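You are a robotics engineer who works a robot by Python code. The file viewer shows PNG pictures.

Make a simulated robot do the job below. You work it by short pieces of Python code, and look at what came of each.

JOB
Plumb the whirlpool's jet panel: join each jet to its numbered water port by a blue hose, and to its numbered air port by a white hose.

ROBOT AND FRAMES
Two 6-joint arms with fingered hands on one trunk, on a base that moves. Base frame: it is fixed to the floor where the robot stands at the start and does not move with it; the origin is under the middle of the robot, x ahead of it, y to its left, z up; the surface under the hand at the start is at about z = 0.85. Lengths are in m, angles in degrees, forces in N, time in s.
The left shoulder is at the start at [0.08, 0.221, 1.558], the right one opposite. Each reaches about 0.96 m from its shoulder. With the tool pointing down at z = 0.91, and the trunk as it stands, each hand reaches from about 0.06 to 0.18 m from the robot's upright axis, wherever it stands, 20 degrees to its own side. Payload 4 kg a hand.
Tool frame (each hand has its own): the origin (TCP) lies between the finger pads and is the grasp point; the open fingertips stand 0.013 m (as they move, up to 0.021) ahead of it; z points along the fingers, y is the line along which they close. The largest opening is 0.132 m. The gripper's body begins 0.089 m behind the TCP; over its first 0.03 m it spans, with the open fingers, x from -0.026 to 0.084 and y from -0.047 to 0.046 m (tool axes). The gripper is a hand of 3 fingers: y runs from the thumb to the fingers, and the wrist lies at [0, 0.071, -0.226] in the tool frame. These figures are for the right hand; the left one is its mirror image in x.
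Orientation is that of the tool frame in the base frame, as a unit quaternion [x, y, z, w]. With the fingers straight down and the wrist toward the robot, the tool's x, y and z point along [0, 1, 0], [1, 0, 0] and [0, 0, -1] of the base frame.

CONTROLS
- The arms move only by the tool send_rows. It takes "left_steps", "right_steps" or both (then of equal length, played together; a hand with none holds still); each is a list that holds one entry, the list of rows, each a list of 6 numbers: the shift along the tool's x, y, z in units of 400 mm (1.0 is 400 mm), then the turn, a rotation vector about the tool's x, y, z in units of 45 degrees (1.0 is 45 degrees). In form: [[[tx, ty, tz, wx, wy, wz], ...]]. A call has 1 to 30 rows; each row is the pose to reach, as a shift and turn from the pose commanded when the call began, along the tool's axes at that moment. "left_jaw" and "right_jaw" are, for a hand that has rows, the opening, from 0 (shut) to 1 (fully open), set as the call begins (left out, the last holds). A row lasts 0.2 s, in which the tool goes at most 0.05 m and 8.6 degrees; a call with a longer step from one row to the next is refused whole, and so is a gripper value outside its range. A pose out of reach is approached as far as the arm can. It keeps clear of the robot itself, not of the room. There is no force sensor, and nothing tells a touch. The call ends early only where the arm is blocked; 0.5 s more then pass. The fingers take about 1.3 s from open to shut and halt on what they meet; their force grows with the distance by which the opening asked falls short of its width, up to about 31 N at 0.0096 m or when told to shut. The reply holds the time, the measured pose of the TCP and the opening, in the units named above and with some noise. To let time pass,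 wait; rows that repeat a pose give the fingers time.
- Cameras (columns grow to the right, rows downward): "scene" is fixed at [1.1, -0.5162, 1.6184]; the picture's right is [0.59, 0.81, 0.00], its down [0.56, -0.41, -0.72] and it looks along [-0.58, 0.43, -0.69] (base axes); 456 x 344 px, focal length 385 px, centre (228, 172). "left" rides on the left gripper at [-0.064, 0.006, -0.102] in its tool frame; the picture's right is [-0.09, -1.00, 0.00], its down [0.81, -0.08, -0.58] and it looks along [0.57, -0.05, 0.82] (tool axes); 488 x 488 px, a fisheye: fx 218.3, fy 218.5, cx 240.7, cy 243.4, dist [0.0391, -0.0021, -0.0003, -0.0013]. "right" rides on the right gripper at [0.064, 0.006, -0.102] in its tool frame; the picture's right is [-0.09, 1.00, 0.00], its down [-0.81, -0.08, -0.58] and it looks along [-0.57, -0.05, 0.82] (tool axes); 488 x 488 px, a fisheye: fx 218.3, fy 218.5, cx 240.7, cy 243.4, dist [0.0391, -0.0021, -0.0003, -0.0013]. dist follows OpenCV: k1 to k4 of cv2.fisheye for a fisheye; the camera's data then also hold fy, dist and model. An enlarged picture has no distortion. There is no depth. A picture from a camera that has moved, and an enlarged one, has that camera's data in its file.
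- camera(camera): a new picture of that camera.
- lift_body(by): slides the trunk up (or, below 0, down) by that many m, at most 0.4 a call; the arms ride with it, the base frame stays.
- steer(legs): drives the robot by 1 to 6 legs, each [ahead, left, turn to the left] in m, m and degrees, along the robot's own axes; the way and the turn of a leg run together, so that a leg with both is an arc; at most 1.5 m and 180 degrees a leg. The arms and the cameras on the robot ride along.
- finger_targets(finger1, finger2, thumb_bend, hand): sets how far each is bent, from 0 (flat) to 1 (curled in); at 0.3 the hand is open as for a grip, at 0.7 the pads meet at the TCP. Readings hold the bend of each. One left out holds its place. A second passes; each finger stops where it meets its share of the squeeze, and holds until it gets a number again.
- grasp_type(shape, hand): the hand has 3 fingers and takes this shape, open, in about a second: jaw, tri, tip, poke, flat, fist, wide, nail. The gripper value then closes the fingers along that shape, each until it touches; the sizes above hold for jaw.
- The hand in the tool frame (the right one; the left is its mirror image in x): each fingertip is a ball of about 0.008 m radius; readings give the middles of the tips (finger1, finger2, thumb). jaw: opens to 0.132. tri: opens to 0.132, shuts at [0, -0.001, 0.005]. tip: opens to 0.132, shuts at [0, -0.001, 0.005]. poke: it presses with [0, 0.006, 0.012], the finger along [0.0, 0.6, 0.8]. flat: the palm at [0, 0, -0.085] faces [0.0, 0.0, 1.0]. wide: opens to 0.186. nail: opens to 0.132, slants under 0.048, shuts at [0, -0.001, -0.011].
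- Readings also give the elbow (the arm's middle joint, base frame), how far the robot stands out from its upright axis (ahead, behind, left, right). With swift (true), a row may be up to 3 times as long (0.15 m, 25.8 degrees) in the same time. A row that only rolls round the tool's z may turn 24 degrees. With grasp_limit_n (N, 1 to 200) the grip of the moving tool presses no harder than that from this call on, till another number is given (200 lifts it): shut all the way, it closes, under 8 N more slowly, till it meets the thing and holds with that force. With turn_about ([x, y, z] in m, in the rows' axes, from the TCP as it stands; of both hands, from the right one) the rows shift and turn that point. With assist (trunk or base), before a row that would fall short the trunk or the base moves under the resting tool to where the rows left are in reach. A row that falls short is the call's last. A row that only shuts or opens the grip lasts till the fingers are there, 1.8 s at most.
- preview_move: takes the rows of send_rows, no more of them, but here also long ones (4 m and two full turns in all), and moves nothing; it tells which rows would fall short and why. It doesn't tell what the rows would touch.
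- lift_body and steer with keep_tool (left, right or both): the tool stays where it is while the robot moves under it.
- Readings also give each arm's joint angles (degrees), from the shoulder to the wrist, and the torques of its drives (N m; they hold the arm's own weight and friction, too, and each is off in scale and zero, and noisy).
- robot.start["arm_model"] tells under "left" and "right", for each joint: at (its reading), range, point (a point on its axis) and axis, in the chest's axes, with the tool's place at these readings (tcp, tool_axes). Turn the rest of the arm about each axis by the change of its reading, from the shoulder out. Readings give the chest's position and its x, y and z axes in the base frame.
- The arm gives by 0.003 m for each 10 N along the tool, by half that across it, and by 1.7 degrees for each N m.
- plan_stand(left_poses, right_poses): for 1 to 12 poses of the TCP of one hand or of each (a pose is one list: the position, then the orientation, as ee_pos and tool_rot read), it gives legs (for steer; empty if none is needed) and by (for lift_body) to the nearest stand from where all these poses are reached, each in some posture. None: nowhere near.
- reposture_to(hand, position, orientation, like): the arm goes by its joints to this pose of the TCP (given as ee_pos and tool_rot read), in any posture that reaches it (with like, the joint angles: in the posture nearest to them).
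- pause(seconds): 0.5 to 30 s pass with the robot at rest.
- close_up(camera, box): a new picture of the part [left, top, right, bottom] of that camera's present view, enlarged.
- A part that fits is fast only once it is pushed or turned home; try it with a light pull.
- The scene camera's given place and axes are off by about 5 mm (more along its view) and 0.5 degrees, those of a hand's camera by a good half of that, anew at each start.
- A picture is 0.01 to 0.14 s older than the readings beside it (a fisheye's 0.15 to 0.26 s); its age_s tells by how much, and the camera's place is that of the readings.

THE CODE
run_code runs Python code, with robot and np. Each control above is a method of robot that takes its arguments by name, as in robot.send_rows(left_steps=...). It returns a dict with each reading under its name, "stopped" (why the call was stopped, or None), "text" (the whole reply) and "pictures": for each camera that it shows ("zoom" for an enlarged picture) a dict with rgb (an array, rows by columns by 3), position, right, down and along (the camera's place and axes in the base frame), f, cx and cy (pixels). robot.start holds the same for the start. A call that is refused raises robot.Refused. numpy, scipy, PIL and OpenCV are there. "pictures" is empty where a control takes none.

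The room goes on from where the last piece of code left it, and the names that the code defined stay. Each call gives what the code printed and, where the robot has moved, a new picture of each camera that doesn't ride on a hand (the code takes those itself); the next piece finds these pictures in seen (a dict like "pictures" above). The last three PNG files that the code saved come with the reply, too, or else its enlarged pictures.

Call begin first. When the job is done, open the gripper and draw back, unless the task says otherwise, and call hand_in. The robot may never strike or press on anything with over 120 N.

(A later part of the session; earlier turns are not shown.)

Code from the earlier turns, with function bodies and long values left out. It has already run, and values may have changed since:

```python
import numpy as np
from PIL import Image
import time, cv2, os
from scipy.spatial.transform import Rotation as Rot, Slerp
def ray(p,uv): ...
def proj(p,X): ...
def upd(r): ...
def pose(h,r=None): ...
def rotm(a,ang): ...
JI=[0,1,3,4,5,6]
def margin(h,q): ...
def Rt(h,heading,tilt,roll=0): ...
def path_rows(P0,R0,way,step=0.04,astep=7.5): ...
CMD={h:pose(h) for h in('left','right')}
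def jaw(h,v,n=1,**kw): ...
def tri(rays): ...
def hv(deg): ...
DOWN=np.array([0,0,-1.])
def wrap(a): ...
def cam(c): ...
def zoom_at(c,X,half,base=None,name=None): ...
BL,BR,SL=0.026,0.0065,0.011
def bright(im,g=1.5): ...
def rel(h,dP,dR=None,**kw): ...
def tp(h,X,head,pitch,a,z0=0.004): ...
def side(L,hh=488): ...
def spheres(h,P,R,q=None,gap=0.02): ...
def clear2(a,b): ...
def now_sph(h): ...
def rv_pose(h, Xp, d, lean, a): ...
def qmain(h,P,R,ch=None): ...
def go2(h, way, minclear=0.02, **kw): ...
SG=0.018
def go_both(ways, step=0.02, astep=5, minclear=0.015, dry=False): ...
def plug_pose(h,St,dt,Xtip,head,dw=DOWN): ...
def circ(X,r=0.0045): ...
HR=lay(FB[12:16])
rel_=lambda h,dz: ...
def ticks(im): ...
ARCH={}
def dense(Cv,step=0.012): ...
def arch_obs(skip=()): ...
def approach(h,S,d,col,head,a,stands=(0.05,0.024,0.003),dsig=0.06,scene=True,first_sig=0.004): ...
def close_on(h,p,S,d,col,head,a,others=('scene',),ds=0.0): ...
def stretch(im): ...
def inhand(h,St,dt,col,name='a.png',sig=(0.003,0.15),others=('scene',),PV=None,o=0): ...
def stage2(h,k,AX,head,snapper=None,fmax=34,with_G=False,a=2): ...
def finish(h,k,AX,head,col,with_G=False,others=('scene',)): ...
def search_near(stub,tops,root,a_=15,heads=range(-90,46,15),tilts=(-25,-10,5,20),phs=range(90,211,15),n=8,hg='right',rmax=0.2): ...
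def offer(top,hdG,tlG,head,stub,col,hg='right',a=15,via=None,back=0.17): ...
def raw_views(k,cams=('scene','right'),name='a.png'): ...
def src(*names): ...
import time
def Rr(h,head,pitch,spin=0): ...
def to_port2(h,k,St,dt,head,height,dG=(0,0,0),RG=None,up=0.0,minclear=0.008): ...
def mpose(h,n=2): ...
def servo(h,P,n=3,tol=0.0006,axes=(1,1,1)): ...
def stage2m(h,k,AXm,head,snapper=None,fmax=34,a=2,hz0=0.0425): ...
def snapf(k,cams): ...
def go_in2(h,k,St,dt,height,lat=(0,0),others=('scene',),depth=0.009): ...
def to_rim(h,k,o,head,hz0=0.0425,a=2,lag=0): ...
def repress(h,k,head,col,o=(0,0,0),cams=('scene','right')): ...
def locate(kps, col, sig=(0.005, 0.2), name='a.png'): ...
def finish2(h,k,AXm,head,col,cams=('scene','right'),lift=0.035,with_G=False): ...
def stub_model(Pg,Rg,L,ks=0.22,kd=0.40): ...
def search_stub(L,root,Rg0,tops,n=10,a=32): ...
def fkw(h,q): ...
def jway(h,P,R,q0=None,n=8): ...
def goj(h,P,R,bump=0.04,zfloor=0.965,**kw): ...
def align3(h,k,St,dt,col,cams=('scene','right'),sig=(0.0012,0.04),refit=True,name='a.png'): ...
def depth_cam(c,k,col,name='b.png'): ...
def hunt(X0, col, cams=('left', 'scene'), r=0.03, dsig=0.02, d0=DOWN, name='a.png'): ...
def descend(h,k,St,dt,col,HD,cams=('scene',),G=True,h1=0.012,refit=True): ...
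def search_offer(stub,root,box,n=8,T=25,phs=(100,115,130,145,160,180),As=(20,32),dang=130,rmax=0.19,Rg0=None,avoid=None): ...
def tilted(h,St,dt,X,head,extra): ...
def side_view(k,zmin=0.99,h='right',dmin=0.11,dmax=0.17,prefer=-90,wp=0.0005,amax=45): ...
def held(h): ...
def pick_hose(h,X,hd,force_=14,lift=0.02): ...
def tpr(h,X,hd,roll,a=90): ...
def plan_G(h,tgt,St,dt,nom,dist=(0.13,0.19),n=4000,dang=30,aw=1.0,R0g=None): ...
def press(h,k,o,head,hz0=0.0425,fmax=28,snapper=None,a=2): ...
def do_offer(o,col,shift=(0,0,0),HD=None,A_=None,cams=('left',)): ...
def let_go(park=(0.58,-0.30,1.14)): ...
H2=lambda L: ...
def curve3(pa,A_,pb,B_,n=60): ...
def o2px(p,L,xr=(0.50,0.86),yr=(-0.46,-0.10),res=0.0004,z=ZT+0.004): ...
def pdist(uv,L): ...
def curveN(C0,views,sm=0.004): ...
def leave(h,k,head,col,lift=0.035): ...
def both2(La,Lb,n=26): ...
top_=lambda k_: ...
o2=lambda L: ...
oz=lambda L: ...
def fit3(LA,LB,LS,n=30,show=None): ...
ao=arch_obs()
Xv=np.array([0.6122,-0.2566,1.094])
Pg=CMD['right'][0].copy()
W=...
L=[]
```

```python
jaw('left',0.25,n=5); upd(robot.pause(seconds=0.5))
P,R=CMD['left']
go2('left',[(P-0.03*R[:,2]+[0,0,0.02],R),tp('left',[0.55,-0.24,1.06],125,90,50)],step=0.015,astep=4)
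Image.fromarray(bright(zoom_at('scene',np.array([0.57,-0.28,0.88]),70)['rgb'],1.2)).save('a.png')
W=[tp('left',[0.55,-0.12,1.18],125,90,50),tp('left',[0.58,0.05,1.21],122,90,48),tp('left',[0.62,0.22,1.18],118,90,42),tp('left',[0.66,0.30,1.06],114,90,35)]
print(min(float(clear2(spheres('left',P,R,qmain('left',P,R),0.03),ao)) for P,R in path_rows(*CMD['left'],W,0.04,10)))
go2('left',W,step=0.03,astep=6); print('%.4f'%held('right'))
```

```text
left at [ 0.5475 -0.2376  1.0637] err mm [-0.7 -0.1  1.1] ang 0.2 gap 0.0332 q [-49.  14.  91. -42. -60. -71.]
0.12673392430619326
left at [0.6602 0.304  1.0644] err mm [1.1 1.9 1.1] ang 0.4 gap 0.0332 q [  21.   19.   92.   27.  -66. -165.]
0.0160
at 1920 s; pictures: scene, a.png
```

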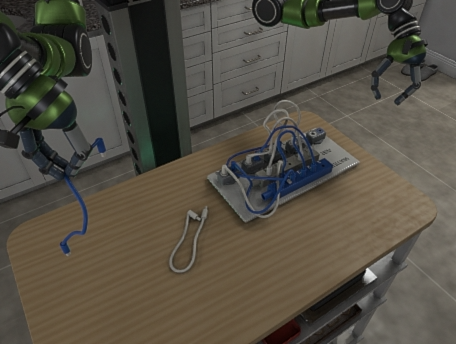

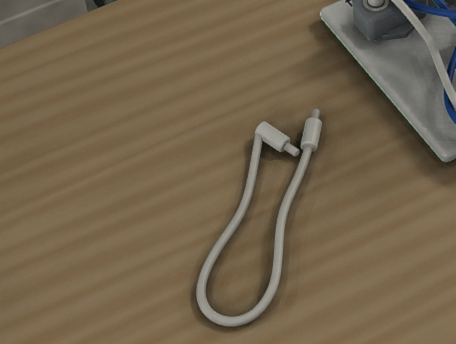

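```python
way=[(np.array([0.65,-0.36,1.25]),Rt('right',-20,22)),(np.array([0.69,-0.22,1.30]),Rt('right',-5,38)),(np.array([0.70,-0.05,1.32]),Rt('right',25,50)),(np.array([0.66,0.09,1.28]),Rt('right',55,60))]
for w in way: print(np.round(qmain('right',*w)),margin('right',qmain('right',*w)))
go2('right',way,step=0.015,astep=3); upd(robot.pause(seconds=2)); print('%.4f'%held('right'))
Pg,Rg=pose('right'); X0=Pg+[0.02,0.04,-0.2]
pl=zoom_at('left',X0,110); s2=zoom_at('scene',Pg+[0.0,0.02,-0.12],70)
Image.fromarray(side([ticks(bright(pl['rgb'],1.3)),ticks(bright(s2['rgb'],1.3))])).save('a.png')
```

```text
[  21.   35.    0.  104.   44. -111.  108.] 4.215513693512534
[   7.   34.    0.  111.   43. -104.  100.] 11.491393315979792
[  -4.   35.    0.  105.   55. -100.   81.] 14.815717577434526
[ -12.   34.    0.   93.   70. -101.   55.] 13.950167945616556
right at [0.6581 0.0924 1.2794] err mm [-1.9  2.4 -0.6] ang 0.3 gap 0.0 q [ -12.   33.   94.   70. -101.   56.]
0.0160
at 1933 s; pictures: scene, a.png
```

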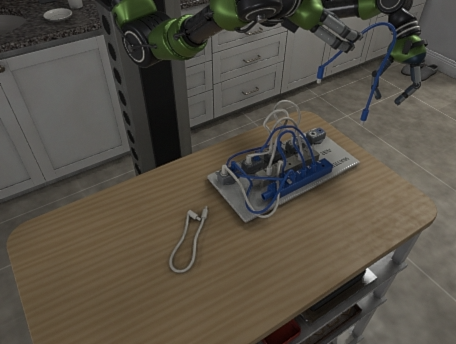

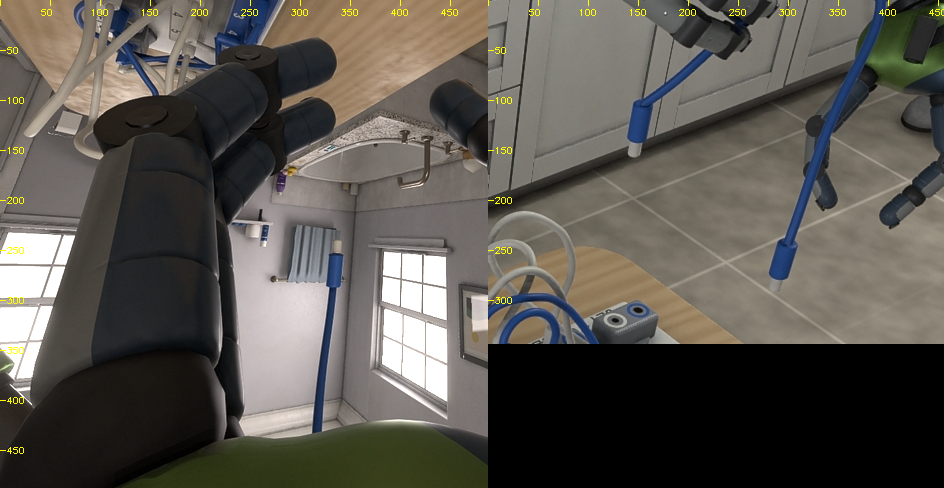

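```python
top=tri([ray(pl,(333,286)),ray(s2,(299,243))]); print(top, top[0]-Pg)
Cc=curve3(pl,[(333,286),(327,330),(322,380),(317,432)],s2,[(299,243),(312,205),(325,170),(338,135)],n=30); print(np.round(Cc-top[0],3).tolist())
col='b'; S,d=hunt(top[0]-[0,0,BL],col,r=0.008)
```

```text
(array([0.7273, 0.106 , 1.1442]), [0.5, 0.5]) [ 0.0695  0.0137 -0.1354]
[[0.0, -0.001, 0.002], [-0.001, 0.002, 0.013], [-0.004, 0.007, 0.024], [-0.007, 0.014, 0.034], [-0.009, 0.019, 0.044], [-0.011, 0.024, 0.055], [-0.007, 0.016, 0.071], [0.009, -0.017, 0.096]]
S [0.7274 0.1071 1.1181] d [-0.0119  0.0169 -0.9998] [0.54 0.53] from G [ 0.0696  0.0148 -0.1615]
at 1933 s; pictures: a.png
```

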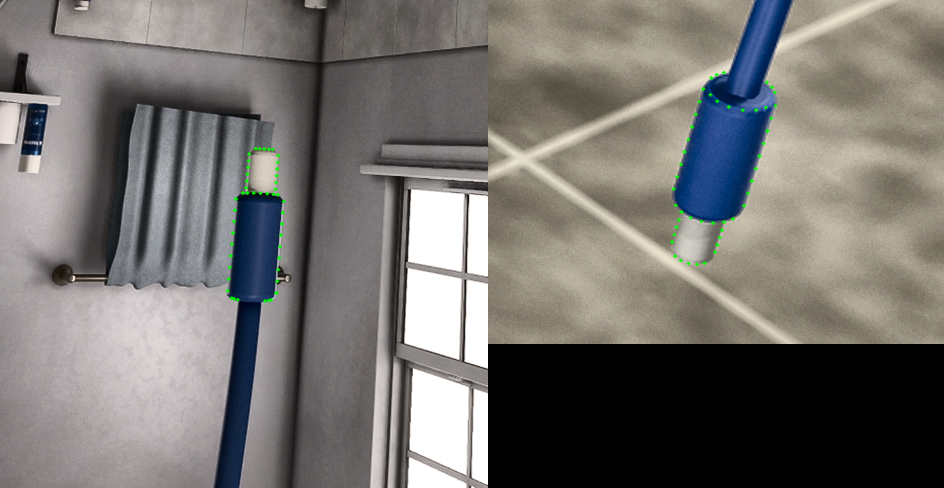

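```python
for Pn in (np.array([0.68,0.09,1.23]),np.array([0.66,0.09,1.11])):
    for hd in (-45,-30,-15,0):
        r=[]
        for tl in (0,10,20,30):
            q=qmain('right',Pn,Rt('right',hd,tl)); r.append(None if q is None else round(margin('right',q)))
        print(Pn,hd,r)
```

```text
[0.68 0.09 1.23] -45 [8, 11, 14, 16]
[0.68 0.09 1.23] -30 [22, 25, 28, 31]
[0.68 0.09 1.23] -15 [21, 24, 27, 33]
[0.68 0.09 1.23] 0 [16, 18, 23, 28]
[0.66 0.09 1.11] -45 [10, 11, 11, 11]
[0.66 0.09 1.11] -30 [26, 27, 28, 29]
[0.66 0.09 1.11] -15 [32, 35, 40, 47]
[0.66 0.09 1.11] 0 [25, 29, 35, 42]
at 1933 s; pictures: none, as the robot has not moved
```

```python
go2('right',[(np.array([0.68,0.08,1.27]),Rt('right',10,35)),(np.array([0.69,0.09,1.25]),Rt('right',-35,12))],step=0.012,astep=3); upd(robot.pause(seconds=2)); print('%.4f'%held('right'))
Pg,Rg=pose('right'); X0=Pg+[-0.04,0.02,-0.2]
pl=zoom_at('left',X0,110); s2=zoom_at('scene',Pg+[-0.02,0.02,-0.12],70); pr=zoom_at('right',X0,100)
Image.fromarray(side([ticks(bright(pl['rgb'],1.3)),ticks(bright(s2['rgb'],1.3)),ticks(bright(pr['rgb'],1.3))])).save('a.png')
```

```text
right at [0.6889 0.0934 1.2502] err mm [-1.1  3.4  0.2] ang 0.4 gap 0.0 q [-28.  48.  81.   9. -88. 151.]
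0.0160
at 1944 s; pictures: scene, a.png
```

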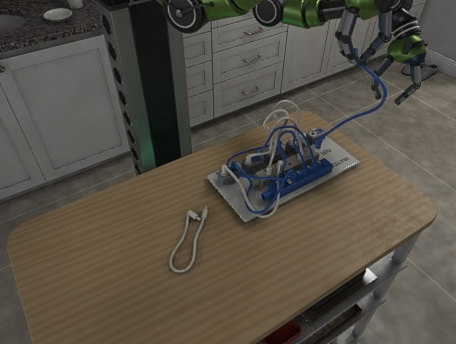

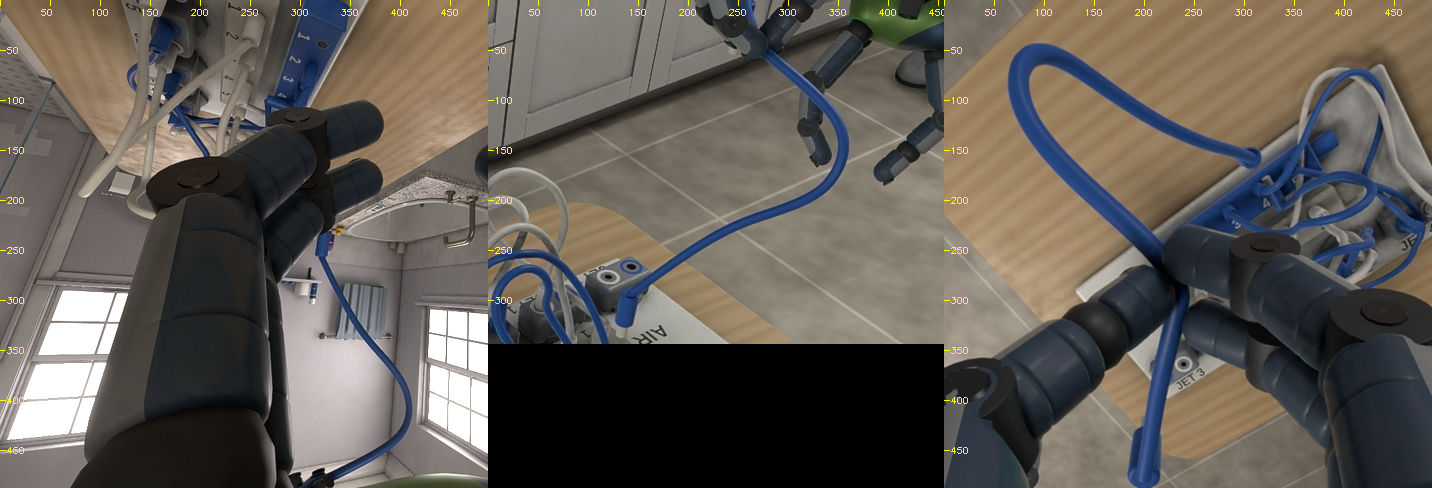

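```python
Ls=[(272,50),(305,75),(338,102),(353,135),(350,170),(328,195),(280,213),(235,232),(190,262),(146,292)]
Ll=[(318,484),(370,458),(400,437),(409,405),(398,372),(372,335),(345,298),(323,255)]
Lr=[(232,272),(185,225),(135,175),(95,125),(76,85),(82,58),(105,57),(150,82),(215,122),(270,146),(308,158)]
e=tri([ray(s2,Ls[-1]),ray(pl,Ll[-1]),ray(pr,Lr[-1])]); print(e,e[0]-Pg)
C0=curve3(s2,Ls,pl,Ll); C0=dense(C0); C0=C0[np.linspace(0,len(C0)-1,22).astype(int)]
CQ=curveN(C0,[(s2,Ls),(pl,Ll),(pr,Lr)]); CQ[-1]=e[0]
print(np.round(CQ-Pg,3).tolist(), np.linalg.norm(np.diff(CQ,axis=0),axis=1).sum())
CT=(CQ-Pg)@Rg; print(np.round(CT[::3],3).tolist())
nt=tri([ray(pr,(200,478)),ray(cam('scene'),(360,20))]) ; print(ray(pr,(200,478)))
```

```text
(array([0.6804, 0.0366, 1.0691]), [1.4, 2.2, 2.9]) [-0.0084 -0.0566 -0.1812]
[[0.013, -0.006, -0.007], [0.023, -0.004, -0.011], [0.033, -0.003, -0.014], [0.043, -0.002, -0.018], [0.052, -0.001, -0.021], [0.062, -0.002, -0.026], [0.07, -0.002, -0.033], [0.075, -0.004, -0.042], [0.079, -0.006, -0.052], [0.078, -0.01, -0.061], [0.074, -0.013, -0.071], [0.068, -0.015, -0.08], [0.061, -0.018, -0.088], [0.054, -0.021, -0.097], [0.046, -0.024, -0.105], [0.038, -0.027, -0.114], [0.031, -0.031, -0.123], [0.024, -0.035, -0.132], [0.018, -0.039, -0.14], [0.012, -0.042, -0.149], [0.007, -0.046, -0.158], [-0.008, -0.057, -0.181]] 0.25074758650416795
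[[0.012, -0.002, 0.01], [0.032, -0.023, 0.025], [0.051, -0.038, 0.045], [0.055, -0.036, 0.074], [0.041, -0.02, 0.099], [0.022, 0.0, 0.122], [0.006, 0.022, 0.145], [-0.013, 0.051, 0.183]]
(array([0.7191, 0.0653, 1.3625]), array([-0.482 ,  0.4712, -0.7387]))
at 1944 s; pictures: none, as the robot has not moved
```

```python
for ang in (35,45,55):
    for hd in (-35,-20,-5):
        Rn=rotm([1,0,0],np.radians(ang))@Rt('right',hd,12); r=[]
        for Pn in (np.array([0.67,0.11,1.25]),np.array([0.645,0.10,1.12])):
            q=qmain('right',Pn,Rn); r.append(None if q is None else round(margin('right',q)))
        print(ang,hd,r)
```

```text
35 -35 [14, 25]
35 -20 [31, 45]
35 -5 [39, 45]
45 -35 [15, 30]
45 -20 [34, 51]
45 -5 [44, 48]
55 -35 [19, 38]
55 -20 [40, 59]
55 -5 [49, 49]
at 1944 s; pictures: none, as the robot has not moved
```

```python
Rn=rotm([1,0,0],np.radians(55))@Rt('right',-30,10)
go2('right',(np.array([0.67,0.10,1.24]),Rn),step=0.012,astep=3); upd(robot.pause(seconds=2)); print('%.4f'%held('right'))
Pg,Rg=pose('right'); X0=Pg+[-0.01,0.03,-0.2]
pl=zoom_at('left',X0,110); s2=zoom_at('scene',Pg+[0,0.02,-0.10],70)
Image.fromarray(side([ticks(bright(pl['rgb'],1.3)),ticks(bright(s2['rgb'],1.3))])).save('a.png')
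```

```text
right at [0.6673 0.102  1.2397] err mm [-2.7  2.  -0.3] ang 0.3 gap 0.0 q [-13.  28.  91.  67. -58. 144.]
0.0160
at 1951 s; pictures: scene, a.png
```

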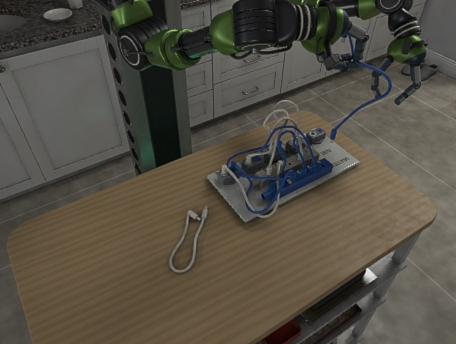

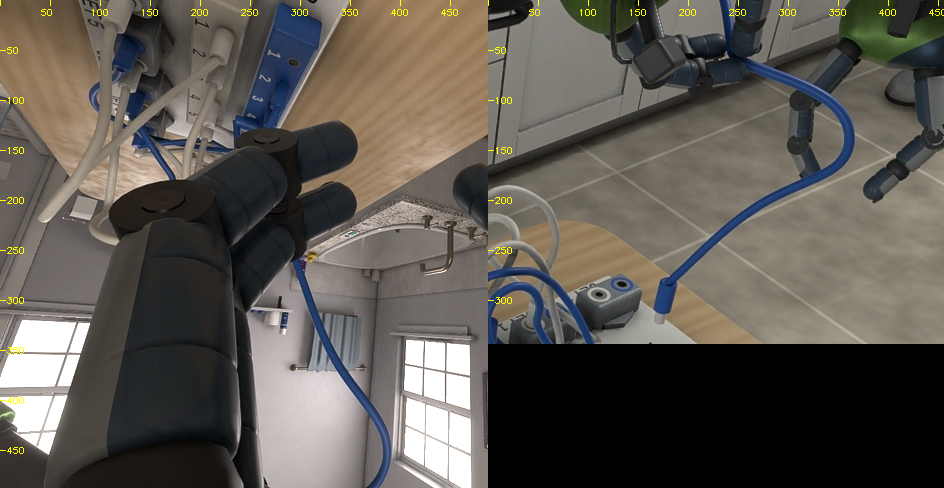

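```python
Ls=[(255,60),(300,78),(338,100),(357,128),(355,160),(325,183),(275,203),(235,230),(205,258),(181,283)]
Ll=[(330,540),(375,488),(387,450),(378,420),(352,385),(330,345),(312,300),(296,258)]
e=tri([ray(s2,Ls[-1]),ray(pl,Ll[-1])]); print(e,e[0]-Pg)
C0=curve3(s2,Ls[1:],pl,Ll); C0=dense(C0); C0=C0[np.linspace(0,len(C0)-1,20).astype(int)]
CQ=curveN(C0,[(s2,Ls),(pl,Ll)]); top=e[0]; print(np.round(CQ[::-2]-top,3).tolist())
for HD in (100,115,130,145,160):
    P,R=rv_pose('left',top-[0,0,BL-SG],DOWN,hv(HD),34); q=qmain('left',P,R); sl=spheres('left',P,R,q,0.03)
    print(HD,round(margin('left',q)),'G %.3f'%clear2(sl,now_sph('right')),'hose %.3f'%clear2(sl,(CQ[:-2],np.full(len(CQ)-2,0.003))),'arch %.3f'%clear2(sl,ao))
```

```text
(array([0.6674, 0.1007, 1.0547]), [0.4, 0.4]) [ 0.0002 -0.0014 -0.185 ]
[[-0.01, 0.054, 0.01], [0.005, 0.047, 0.033], [0.021, 0.039, 0.056], [0.037, 0.032, 0.078], [0.057, 0.028, 0.1], [0.075, 0.029, 0.122], [0.084, 0.022, 0.148], [0.082, 0.007, 0.172], [0.079, -0.014, 0.192], [0.083, -0.038, 0.207]]
100 13 G 0.043 hose -0.001 arch 0.054
115 33 G 0.040 hose 0.001 arch 0.051
130 51 G 0.039 hose -0.002 arch 0.046
145 47 G 0.038 hose -0.002 arch 0.041
160 37 G 0.031 hose 0.000 arch 0.039
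at 1951 s; pictures: none, as the robot has not moved
```

```python
HD=128; A_=35; S0=top-[0,0,BL]
P,R=rv_pose('left',S0-SG*DOWN,DOWN,hv(HD),A_)
go2('left',[(P+0.11*hv(HD-15)+[0,0,0.01],R),(P+0.06*hv(HD),R)],step=0.02,jaw=0.25); upd(robot.pause(seconds=0.8))
S,d=hunt(S0,col,r=0.012)
S,d,p=approach('left',S,d,col,HD,A_,stands=(0.035,0.016,0.003),dsig=0.02)
Image.fromarray(side([bright(cam('left')['rgb'],1.3),bright(zoom_at('scene',S+[0,0,0.08],60)['rgb'],1.3)])).save('b.png')
```

```text
left at [0.6306 0.1539 1.0492] err mm [-1.2  2.  -0.7] ang 0.2 gap 0.0332 q [  -1.    7.  106.   -4.  -61. -127.]
S [0.6667 0.0999 1.0294] d [-0.0046  0.0089 -0.9999] [0.57 0.59] from G [-0.0005 -0.0017 -0.2104]
0.035 [0.6666 0.1011 1.0286] [-0.01  0.01 -1.  ] moved [-0.2  1.3 -0.8] [0.62 0.62]
0.016 [0.6674 0.1002 1.0281] [-0.02  0.02 -1.  ] moved [ 0.8 -0.9 -0.5] [0.62 0.61 0.63]
0.003 [0.6677 0.0992 1.0292] [-0.02  0.02 -1.  ] moved [ 0.3 -1.1  1.1] [0.63 0.61 0.63]
in tool (array([0.0034, 0.0043, 0.0066]), array([-0.576 , -0.001 ,  0.8175]))
at 1960 s; pictures: scene, a.png, b.png
```

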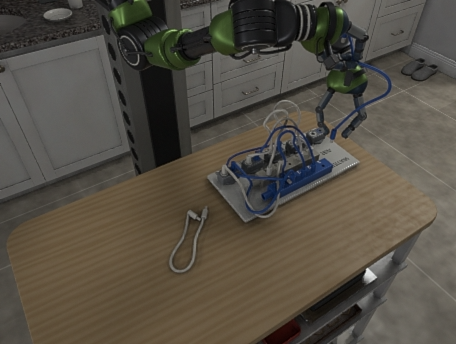

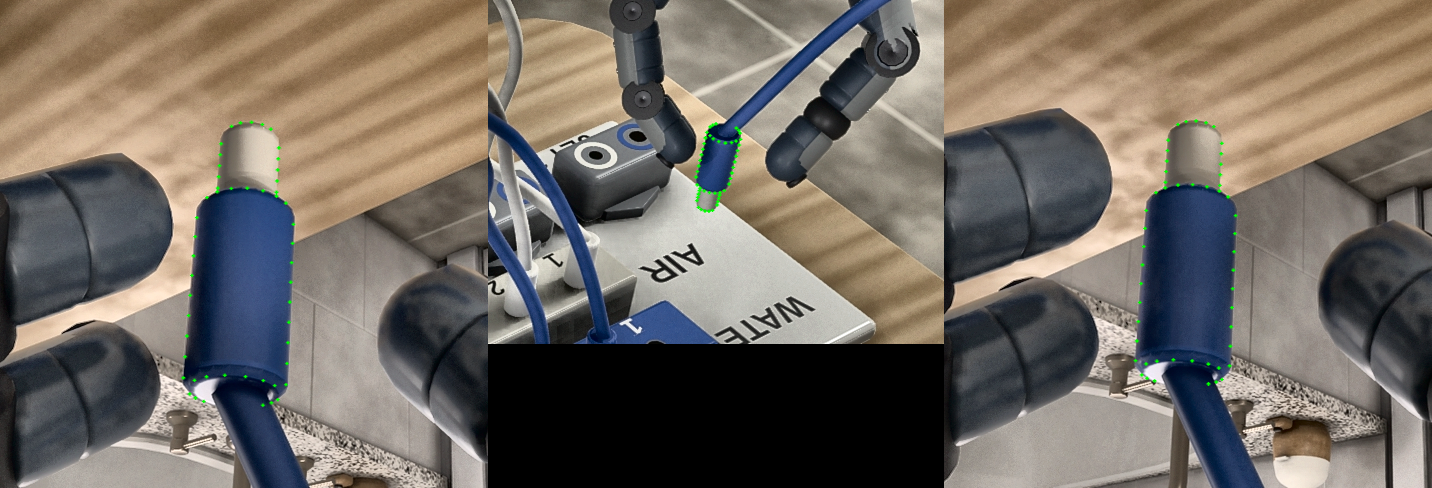

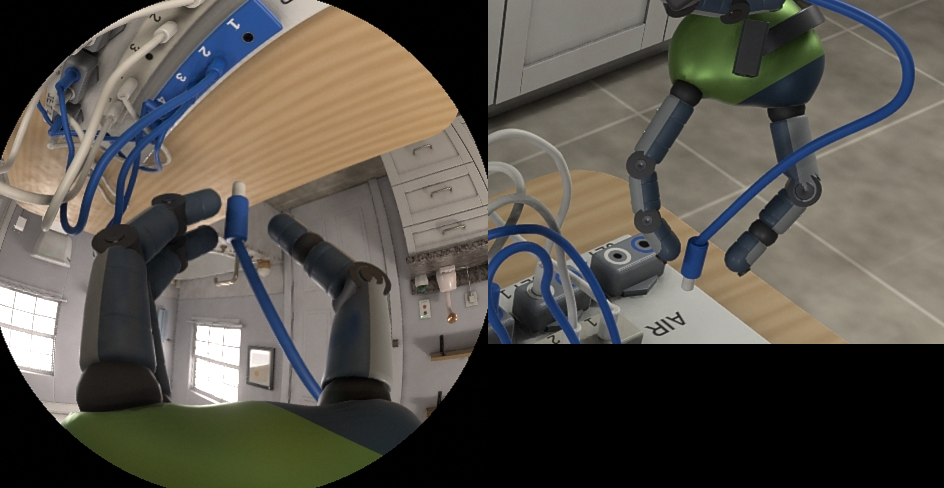

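```python
St,dt,PV=close_on('left',p,S,d,col,HD,A_,ds=0)
k='W1'; HD=110
tgt=plug_pose('left',St,dt,HR[k],HD); q=qmain('left',*tgt); sl=spheres('left',*tgt,q,0.01); print(np.round(q),margin('left',q),{a:round(float(clear2(sl,(dense(ARCH[a]),np.full(len(dense(ARCH[a])),0.003)))),3) for a in ARCH})
g=plan_G('left',tgt,St,dt,nom=(0.02,-0.06,0.175),dist=(0.165,0.19),dang=20)
```

```text
[[-0.0123, 0.0134, 0.0065], [0.0123, 0.0057, 0.0034], [0.0002, -0.0093, 0.004]] 0.0019
in hand: shoulder [-6.7  1.  19. ] dir [-0.302 -0.186  0.935] tip [-10.3  -1.2  30.2] a 18 s 15.3 q [0.52 0.37] sh [array([-1.4, -1. ,  0.6])]
[  -3.   21.    0.   72.    4.  -59. -154.] 18.241510991918517 {'W4': 0.076, 'A4': 0.088, 'W5': 0.099, 'A5': 0.101, 'A2': 0.032, 'W2': 0.01, 'W3': 0.044, 'A1': 0.024}
G (array([ 0.015, -0.064,  0.175]), array([ 1., -0., -5.]), np.float64(0.055), np.float64(0.029)) [0.648 0.073 1.106]
at 1964 s; pictures: scene, a.png
```

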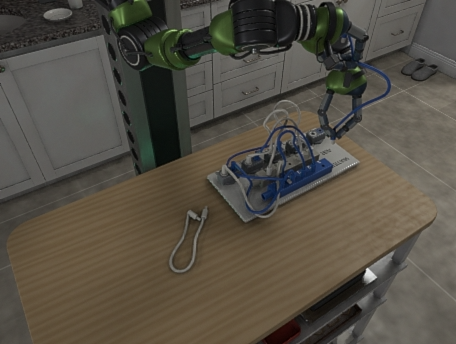

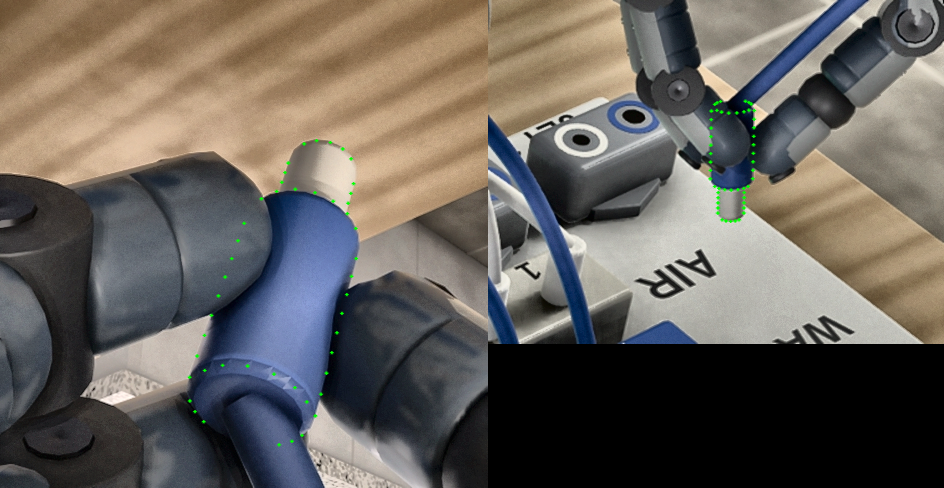

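```python
g=(g[0]+[0.005,0.005,0.006],g[1])
t1=plug_pose('left',St,dt,HR[k]+[0.03,0.01,0.075],HD+5); t2=plug_pose('left',St,dt,HR[k]+[0.002,0.004,0.035],HD)
go_both([{'left':t1,'right':(g[0]+[0.025,0.01,0.075],g[1])},{'left':t2,'right':(g[0]+[0.002,0.004,0.035],g[1])}],step=0.01,astep=3); upd(robot.pause(seconds=1.0))
print('%.4f'%held('right'))
St,dt,PV=inhand('left',St,dt,col)
Image.fromarray(side([bright(cam('left')['rgb'],1.3),bright(zoom_at('scene',np.array([0.63,0.12,1.02]),65)['rgb'],1.3)])).save('b.png')
```

```text
both: rows 14 clear 0.038 margin 18 {'left': [-2.0, 21.0, 77.0, 4.0, -65.0, -154.0], 'right': [-12.0, 20.0, 88.0, 73.0, -50.0, 132.0]}
0.0160
in hand: shoulder [-6.5  1.1 19.2] dir [-0.298 -0.187  0.936] tip [-10.1  -1.2  30.4] a 18 s 15.5 q [0.56 0.39] sh [array([-0. ,  0.5,  0.3])]
at 1969 s; pictures: scene, a.png, b.png
```

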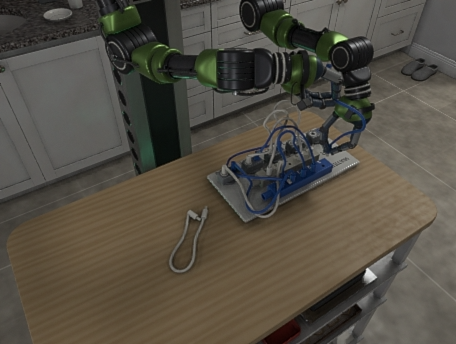

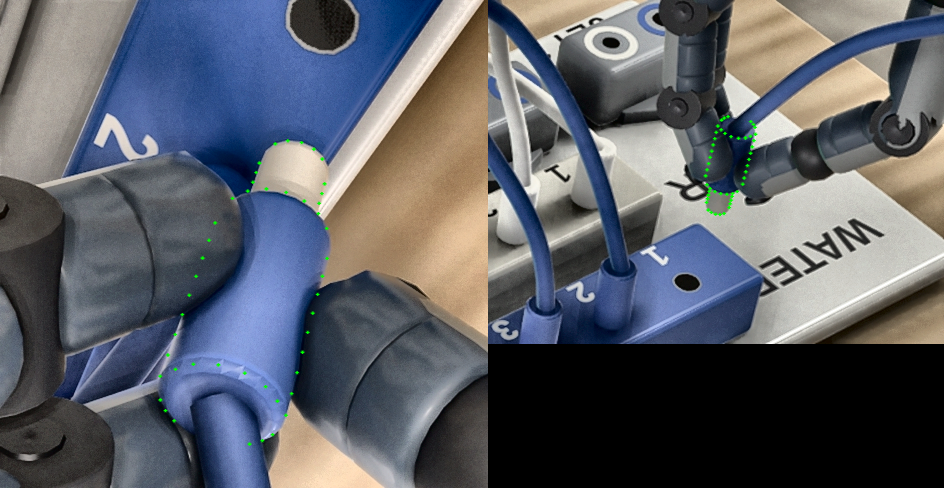

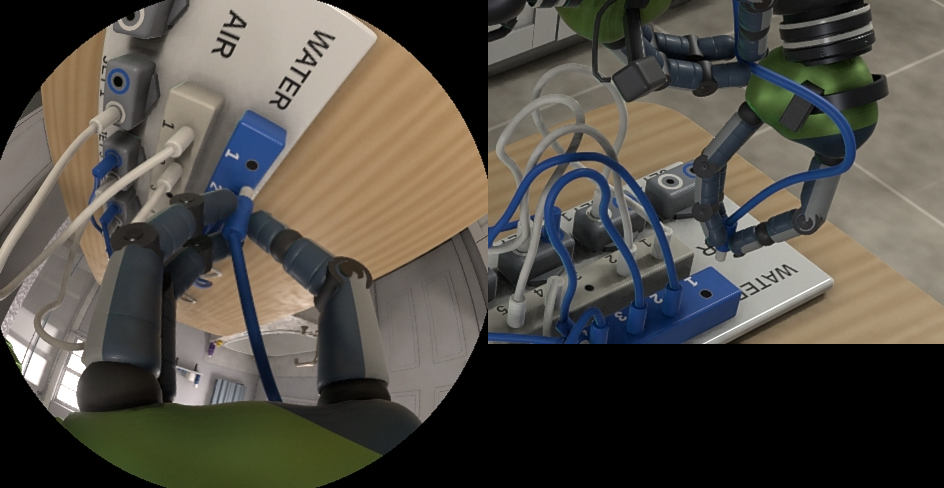

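```python
err,d=descend('left',k,St,dt,col,HD,cams=('scene',),G=True)
```

```text
both: rows 3 clear 0.051 margin 18 {'left': [-3.0, 21.0, 73.0, 4.0, -61.0, -154.0], 'right': [-11.0, 19.0, 85.0, 76.0, -50.0, 127.0]}
[('left', [0.8, 0.1, -0.0], 1, True), ('scene', [-0.1, 0.0, 0.0], 2, True)]
tip-hole: kinematic [ 2.4  1.3 12.1] fitted [ 2.7  1.4 12.6] tilt [ 0.5 -1.2] [0.54 0.39]
both: rows 2 clear 0.051 margin 19 {'left': [-3.0, 21.0, 72.0, 2.0, -60.0, -153.0], 'right': [-11.0, 19.0, 83.0, 80.0, -50.0, 124.0]}
[('left', [0.0, 0.0, 0.0], 0, False), ('scene', [-0.1, -0.0, 0.1], 1, False)]
tip-hole: kinematic [-0.  -0.1  3.6] fitted [ 0.2 -0.6  3.5] tilt [-0.2  0.2] [0.48 0.35]
at 1972 s; pictures: scene, c.png, a.png, b.png
```

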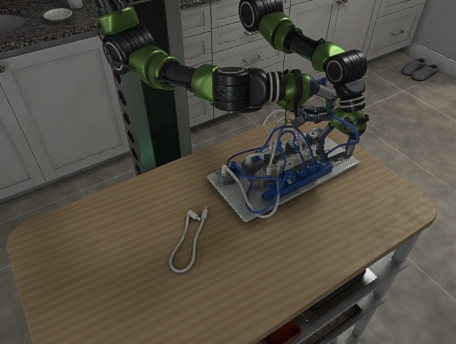

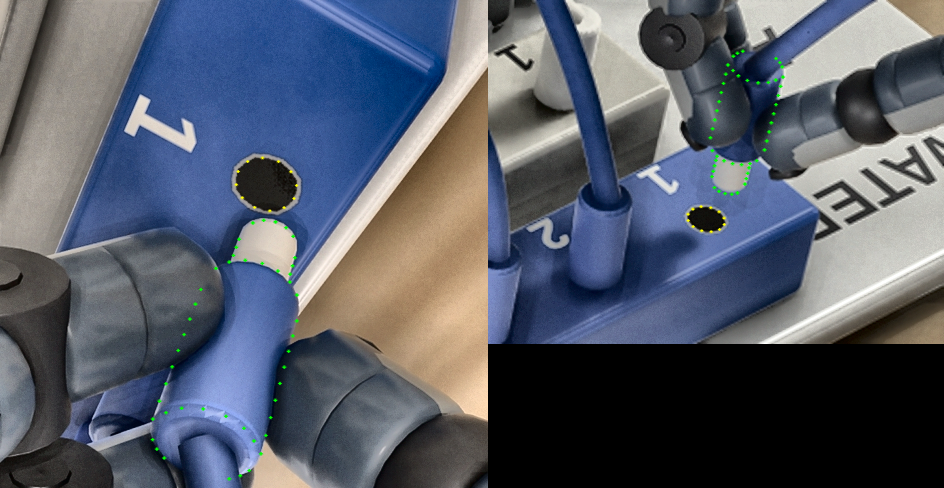

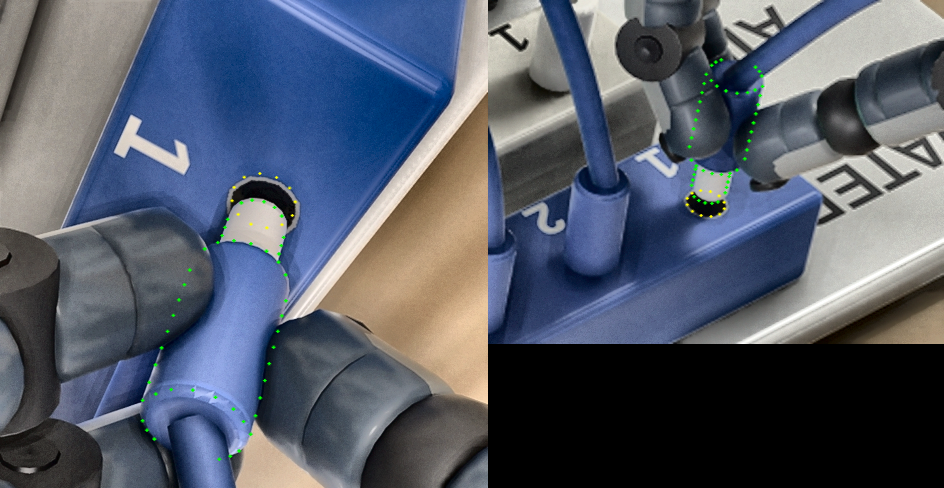

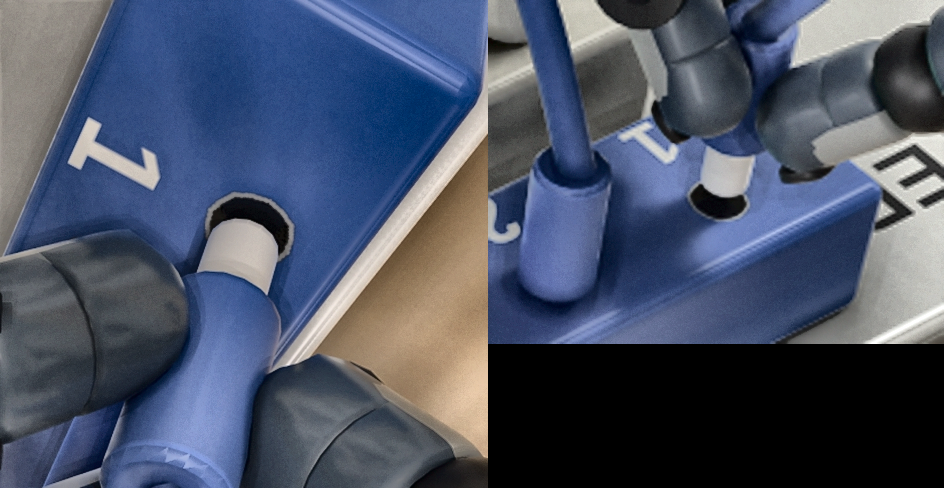

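```python
AXm=go_in2('left',k,St,dt,0.0035,lat=(0.0,-0.0003))
```

```text
stage1 (cmd, meas, F) [(1.5, 2.7, 0.7), (4.0, 3.5, 2.2), (6.5, 6.1, 5.0), (9.0, 8.1, 6.4)]
axis (measured) [ 1.4 -0.2 -0.3]
at 1977 s; pictures: scene, b.png
```

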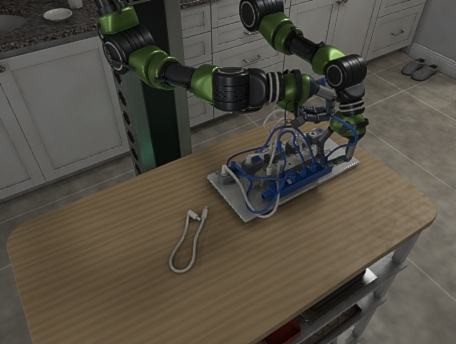

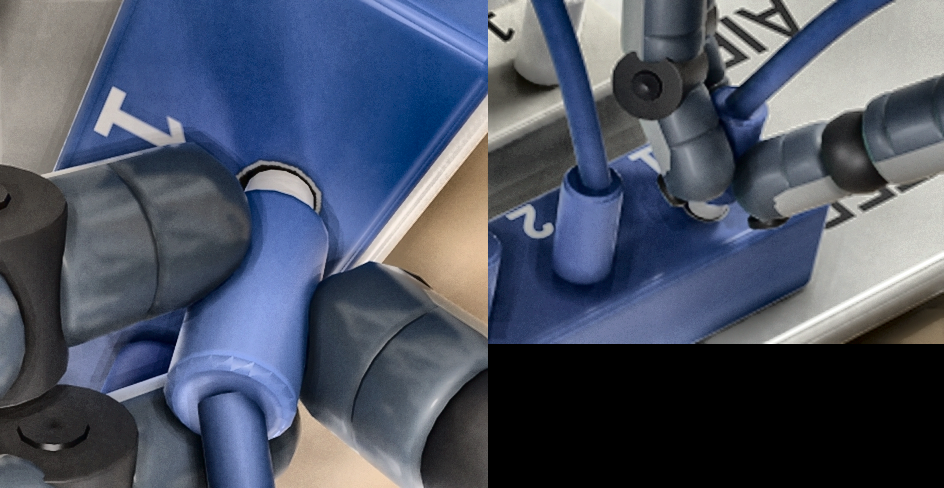

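```python
rel('right',[0.005,-0.02,0.004],step=0.008)
r=finish2('left',k,AXm,HD,'b',cams=('scene',),with_G=True); print('%.4f'%held('right'))
```

```text
G aside 0.0
both: rows 5 clear 0.029 margin 21 {'left': [-11.0, 19.0, 77.0, -21.0, -61.0, -143.0], 'right': [-8.0, 19.0, 81.0, 82.0, -52.0, 122.0]}
servo [-0.   0.6 -0.8]
press (tips above face, F, x, y) [(38.0, 8.0, -0.1, 2.0), (36.9, 11.0, 0.2, -1.8), (35.8, 13.0, 1.3, 0.1), (34.2, 15.0, -0.2, 0.5), (30.8, 12.0, 0.4, 0.9), (30.5, 17.0, 0.1, 0.8), (28.5, 22.0, -1.8, 1.4)]
W1 shoulder above face 1.2 mm tilt [-4.7  4. ] [0.34 0.37] []
0.0160
at 1998 s; pictures: scene, b.png, a.png
```

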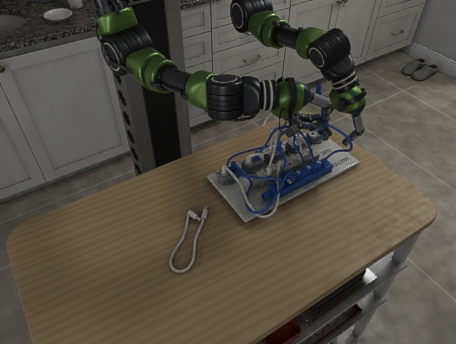

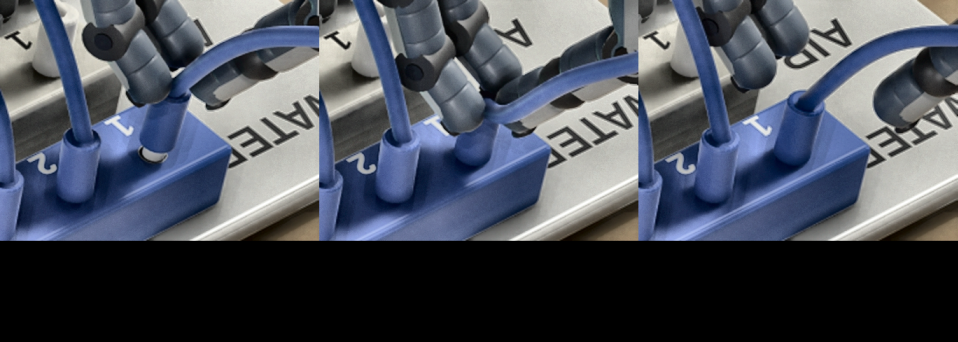

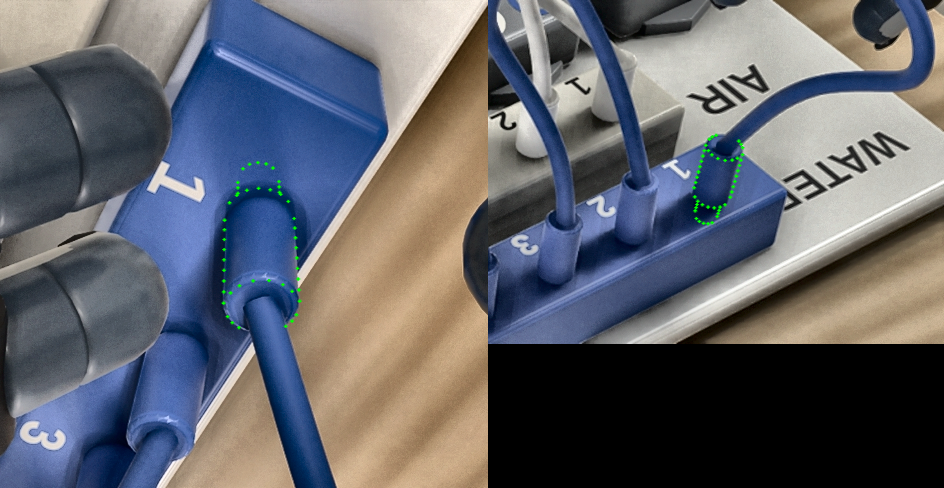

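```python
s=cam('scene'); p=zoom_at('scene',HR['W2']+[0,0.01,0.012],22,s)
def chk(p,keys,f=2):
    im=cv2.resize(stretch(bright(p['rgb'],1.3)),None,fx=f,fy=f,interpolation=cv2.INTER_CUBIC)
    for k_ in keys:
        for dz in (0,BL):
            for uv in proj(p,circ(HR[k_]+[0,0,dz],0.0065))[::2]: cv2.circle(im,tuple(np.round((uv*f+(f-1)/2)*16).astype(int)),16,(255,255,0),-1,cv2.LINE_AA,4)
    return im
Image.fromarray(chk(p,['W1','W2','W3','A1','A2'])).save('a.png')
for k_ in ('W1','W2','W3'): depth_cam('scene',k_,'b',name=None)
```

```text
W1 scene shoulder above face 0.9 mm [-4.9  0.5] [0.36] ['A3', 'J3a']
W2 scene shoulder above face 0.6 mm [-0.9  2.6] [0.35] ['A3', 'J3a']
W3 scene shoulder above face 0.0 mm [-1.8 -0.6] [0.36] ['A3', 'J3a']
at 1998 s; pictures: a.png
```

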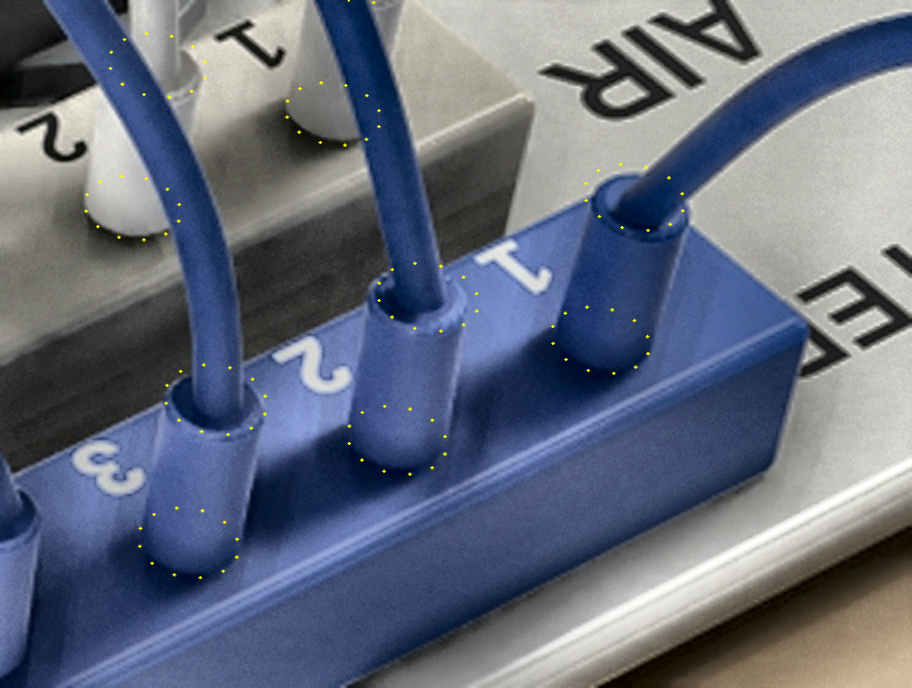

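```python
P,R=CMD['left']
go2('left',[(P+0.05*hv(115)+[0,0,0.008],R),tp('left',[0.55,0.30,1.06],128,90,35)],step=0.02,minclear=0.01,jaw=0.25)
W=[(np.array([0.67,0.09,1.10]),rotm([1,0,0],np.radians(28))@Rt('right',-28,3)),(np.array([0.675,0.12,1.08]),Rt('right',-25,-5))]
for w in W: q=qmain('right',*w); print(np.round(q),margin('right',q))
go2('right',W,step=0.012,astep=3); upd(robot.pause(seconds=1.5)); print('%.4f'%held('right'))
Pg,Rg=pose('right'); X0=Pg+[-0.07,0.04,-0.01]
pl=zoom_at('left',X0,110); s2=zoom_at('scene',Pg+[-0.02,0.02,-0.04],60); pr=zoom_at('right',X0,100)
Image.fromarray(side([ticks(bright(pl['rgb'],1.3)),ticks(bright(s2['rgb'],1.3)),ticks(bright(pr['rgb'],1.3))])).save('a.png')
```

```text
left at [0.5501 0.3048 1.0638] err mm [1.5 3.  0.5] ang 0.4 gap 0.0345 q [  23.   -0.  116.   17.  -67. -152.]
[-16.  32.   0.  75.  52. -66. 134.] 37.667206325268694
[-25.  47.   0.  54.  29. -72. 139.] 32.59331865078809
right at [0.6738 0.1221 1.0798] err mm [-1.2  2.1 -0.2] ang 0.6 gap 0.0 q [-25.  46.  56.  29. -73. 140.]
0.0161
at 2007 s; pictures: scene, a.png
```

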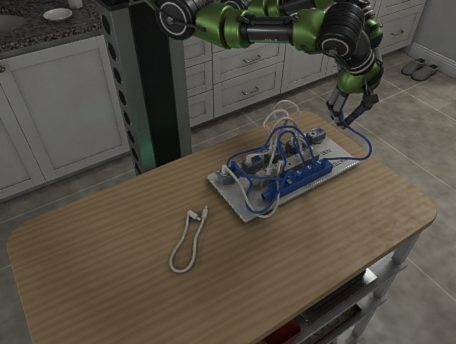

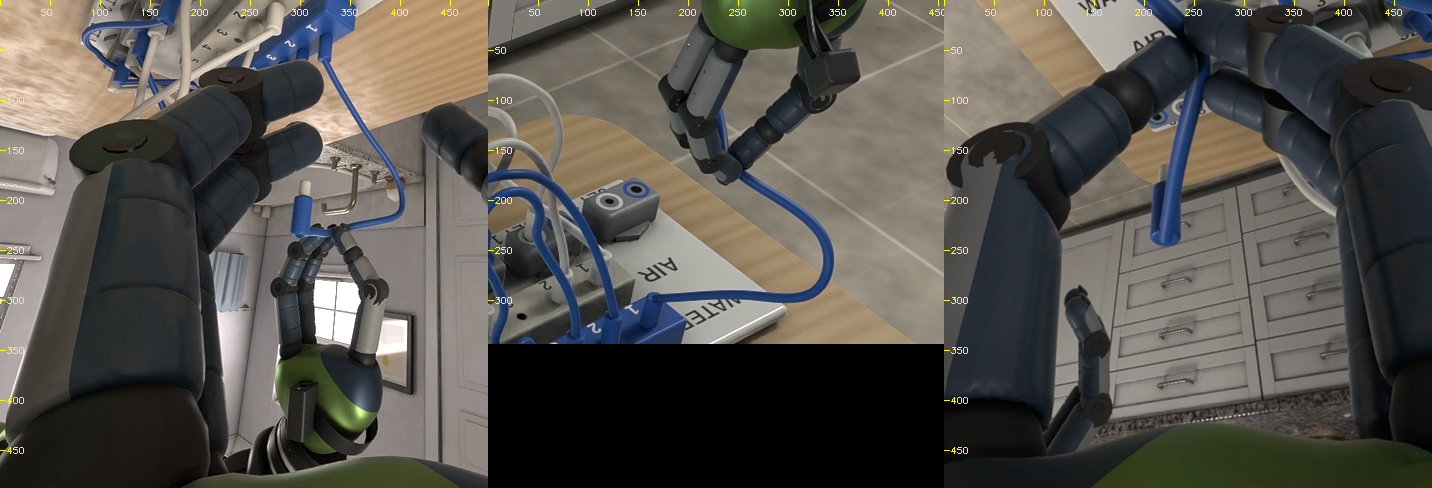

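```python
e=tri([ray(pl,(300,233)),ray(pr,(221,238))]); print(e,e[0]-Pg); top=e[0]; stub=Rg.T@(top-Pg); print(stub)
ao=arch_obs()
def search2(stub,root,box,hdr,elmin,HDs,tmax=0.2,dang=60,T=15,aw=np.array([0.03,0,0])):
    rs=np.random.RandomState(1); out=[]; t0=time.time(); Rg=CMD['right'][1]
    while time.time()-t0<T:
        rv=rs.randn(3); ang=rs.uniform(0,dang); rv*=np.radians(ang)/np.linalg.norm(rv); Rn=Rot.from_rotvec(rv).as_matrix()@Rg
        tp_=rs.uniform(*box); Pn=tp_-Rn@stub; v=Pn-tp_
        hd=np.degrees(np.arctan2(v[1],v[0])); el=np.degrees(np.arcsin(v[2]/np.linalg.norm(v)))
        if el<elmin: continue
        teth=np.linalg.norm(Pn+Rn@aw-(HR[root]+[0,0,0.026]))
        if teth>tmax: continue
        q=qmain('right',Pn,Rn)
        if q is None or margin('right',q)<8: continue
        sg=spheres('right',Pn,Rn,q,0); cg=min(clear2(sg,ao),(sg[0][:,2]-sg[1]).min()-0.93)
        for H_ in HDs:
            dev=wrap(hd-(H_-180))
            if not hdr[0]<dev<hdr[1]: continue
            P,R=rv_pose('left',tp_-[0,0,BL-SG],DOWN,hv(H_),35); ql=qmain('left',P,R)
            if ql is None or margin('left',ql)<10: continue
            sl=spheres('left',P,R,ql,0.03); c=clear2(sl,sg); ca=clear2(sl,ao)
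            out.append((round(min(c,0.03)+min(cg,0.02)+min(ca,0.015)+0.0004*min(el,35)-0.0002*ang,4),np.round(tp_,3).tolist(),np.round(Pn,3).tolist(),round(ang),H_,round(dev),round(el),np.round([c,cg,ca,teth],3).tolist(),round(margin('right',q)),Pn,Rn))
    out.sort(key=lambda o:-o[0])
    for o in out[:6]: print(o[:9])
    return out
out=search2(stub,'W1',([0.57,0.14,1.0],[0.66,0.22,1.08]),(5,45),15,(110,120,130),tmax=0.19)
```

```text
(array([0.6093, 0.1706, 1.0854]), [1.0, 1.0]) [-0.0644  0.0485  0.0055]
[-0.0789 -0.0173  0.0008]
(0.0694, [0.627, 0.181, 1.007], [0.677, 0.138, 1.054], 48, 110, 29, 35, [0.033, 0.054, 0.064, 0.167], 51)
(np.float64(0.0694), [0.602, 0.208, 1.035], [0.648, 0.16, 1.08], 46, 110, 24, 34, [0.03, 0.074, 0.076, 0.183], 31)
(np.float64(0.0691), [0.6, 0.145, 1.03], [0.647, 0.095, 1.073], 44, 110, 23, 32, [0.031, 0.033, 0.033, 0.183], 36)
(np.float64(0.069), [0.576, 0.145, 1.036], [0.628, 0.096, 1.074], 37, 110, 27, 28, [0.03, 0.034, 0.019, 0.18], 34)
(np.float64(0.0688), [0.592, 0.155, 1.013], [0.645, 0.106, 1.049], 35, 110, 28, 27, [0.03, 0.029, 0.025, 0.155], 33)
(np.float64(0.0688), [0.617, 0.155, 1.023], [0.674, 0.114, 1.063], 38, 110, 34, 29, [0.03, 0.054, 0.045, 0.175], 47)
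at 2007 s; pictures: none, as the robot has not moved
```

```python
o=out[5]; HD=o[4]; A_=35; top=np.array(o[1])
P,R=rv_pose('left',top-[0,0,BL-SG],DOWN,hv(HD+3),A_)
go2('right',(o[9],o[10]),step=0.01,astep=3)
go2('left',(P+0.065*hv(HD),R),step=0.02,jaw=0.25); upd(robot.pause(seconds=1.5)); print('%.4f'%held('right'))
S,d=hunt(top-[0,0,BL],col,r=0.012,cams=('left','right'))
S,d,p=approach('left',S,d,col,HD,A_,stands=(0.035,0.016,0.003),dsig=0.02,scene=False)
```

```text
right at [0.6721 0.1159 1.0637] err mm [-1.8  1.7  1. ] ang 0.5 gap 0.0 q [-32.  24.  83.  14. -52. 125.]
left at [0.5956 0.2207 1.0179] err mm [-1.5  1.1 -0.4] ang 0.4 gap 0.0345 q [  13.    5.  102.   22.  -60. -159.]
0.0161
S [0.6134 0.1545 0.996 ] d [-0.0081  0.0139 -0.9999] [0.61 0.47] from G [-0.0587  0.0388 -0.0677]
0.035 [0.6147 0.154  0.9958] [-0.01  0.02 -1.  ] moved [ 1.3 -0.5 -0.2] [0.62]
0.016 [0.6132 0.153  0.9949] [-0.01  0.03 -1.  ] moved [-1.5 -0.9 -0.9] [0.64 0.62]
0.003 [0.6133 0.1532 0.9944] [-0.02  0.04 -1.  ] moved [ 0.1  0.1 -0.5] [0.64 0.64]
in tool (array([0.0017, 0.0029, 0.0049]), array([-0.5758,  0.0002,  0.8176]))
at 2019 s; pictures: scene, a.png
```

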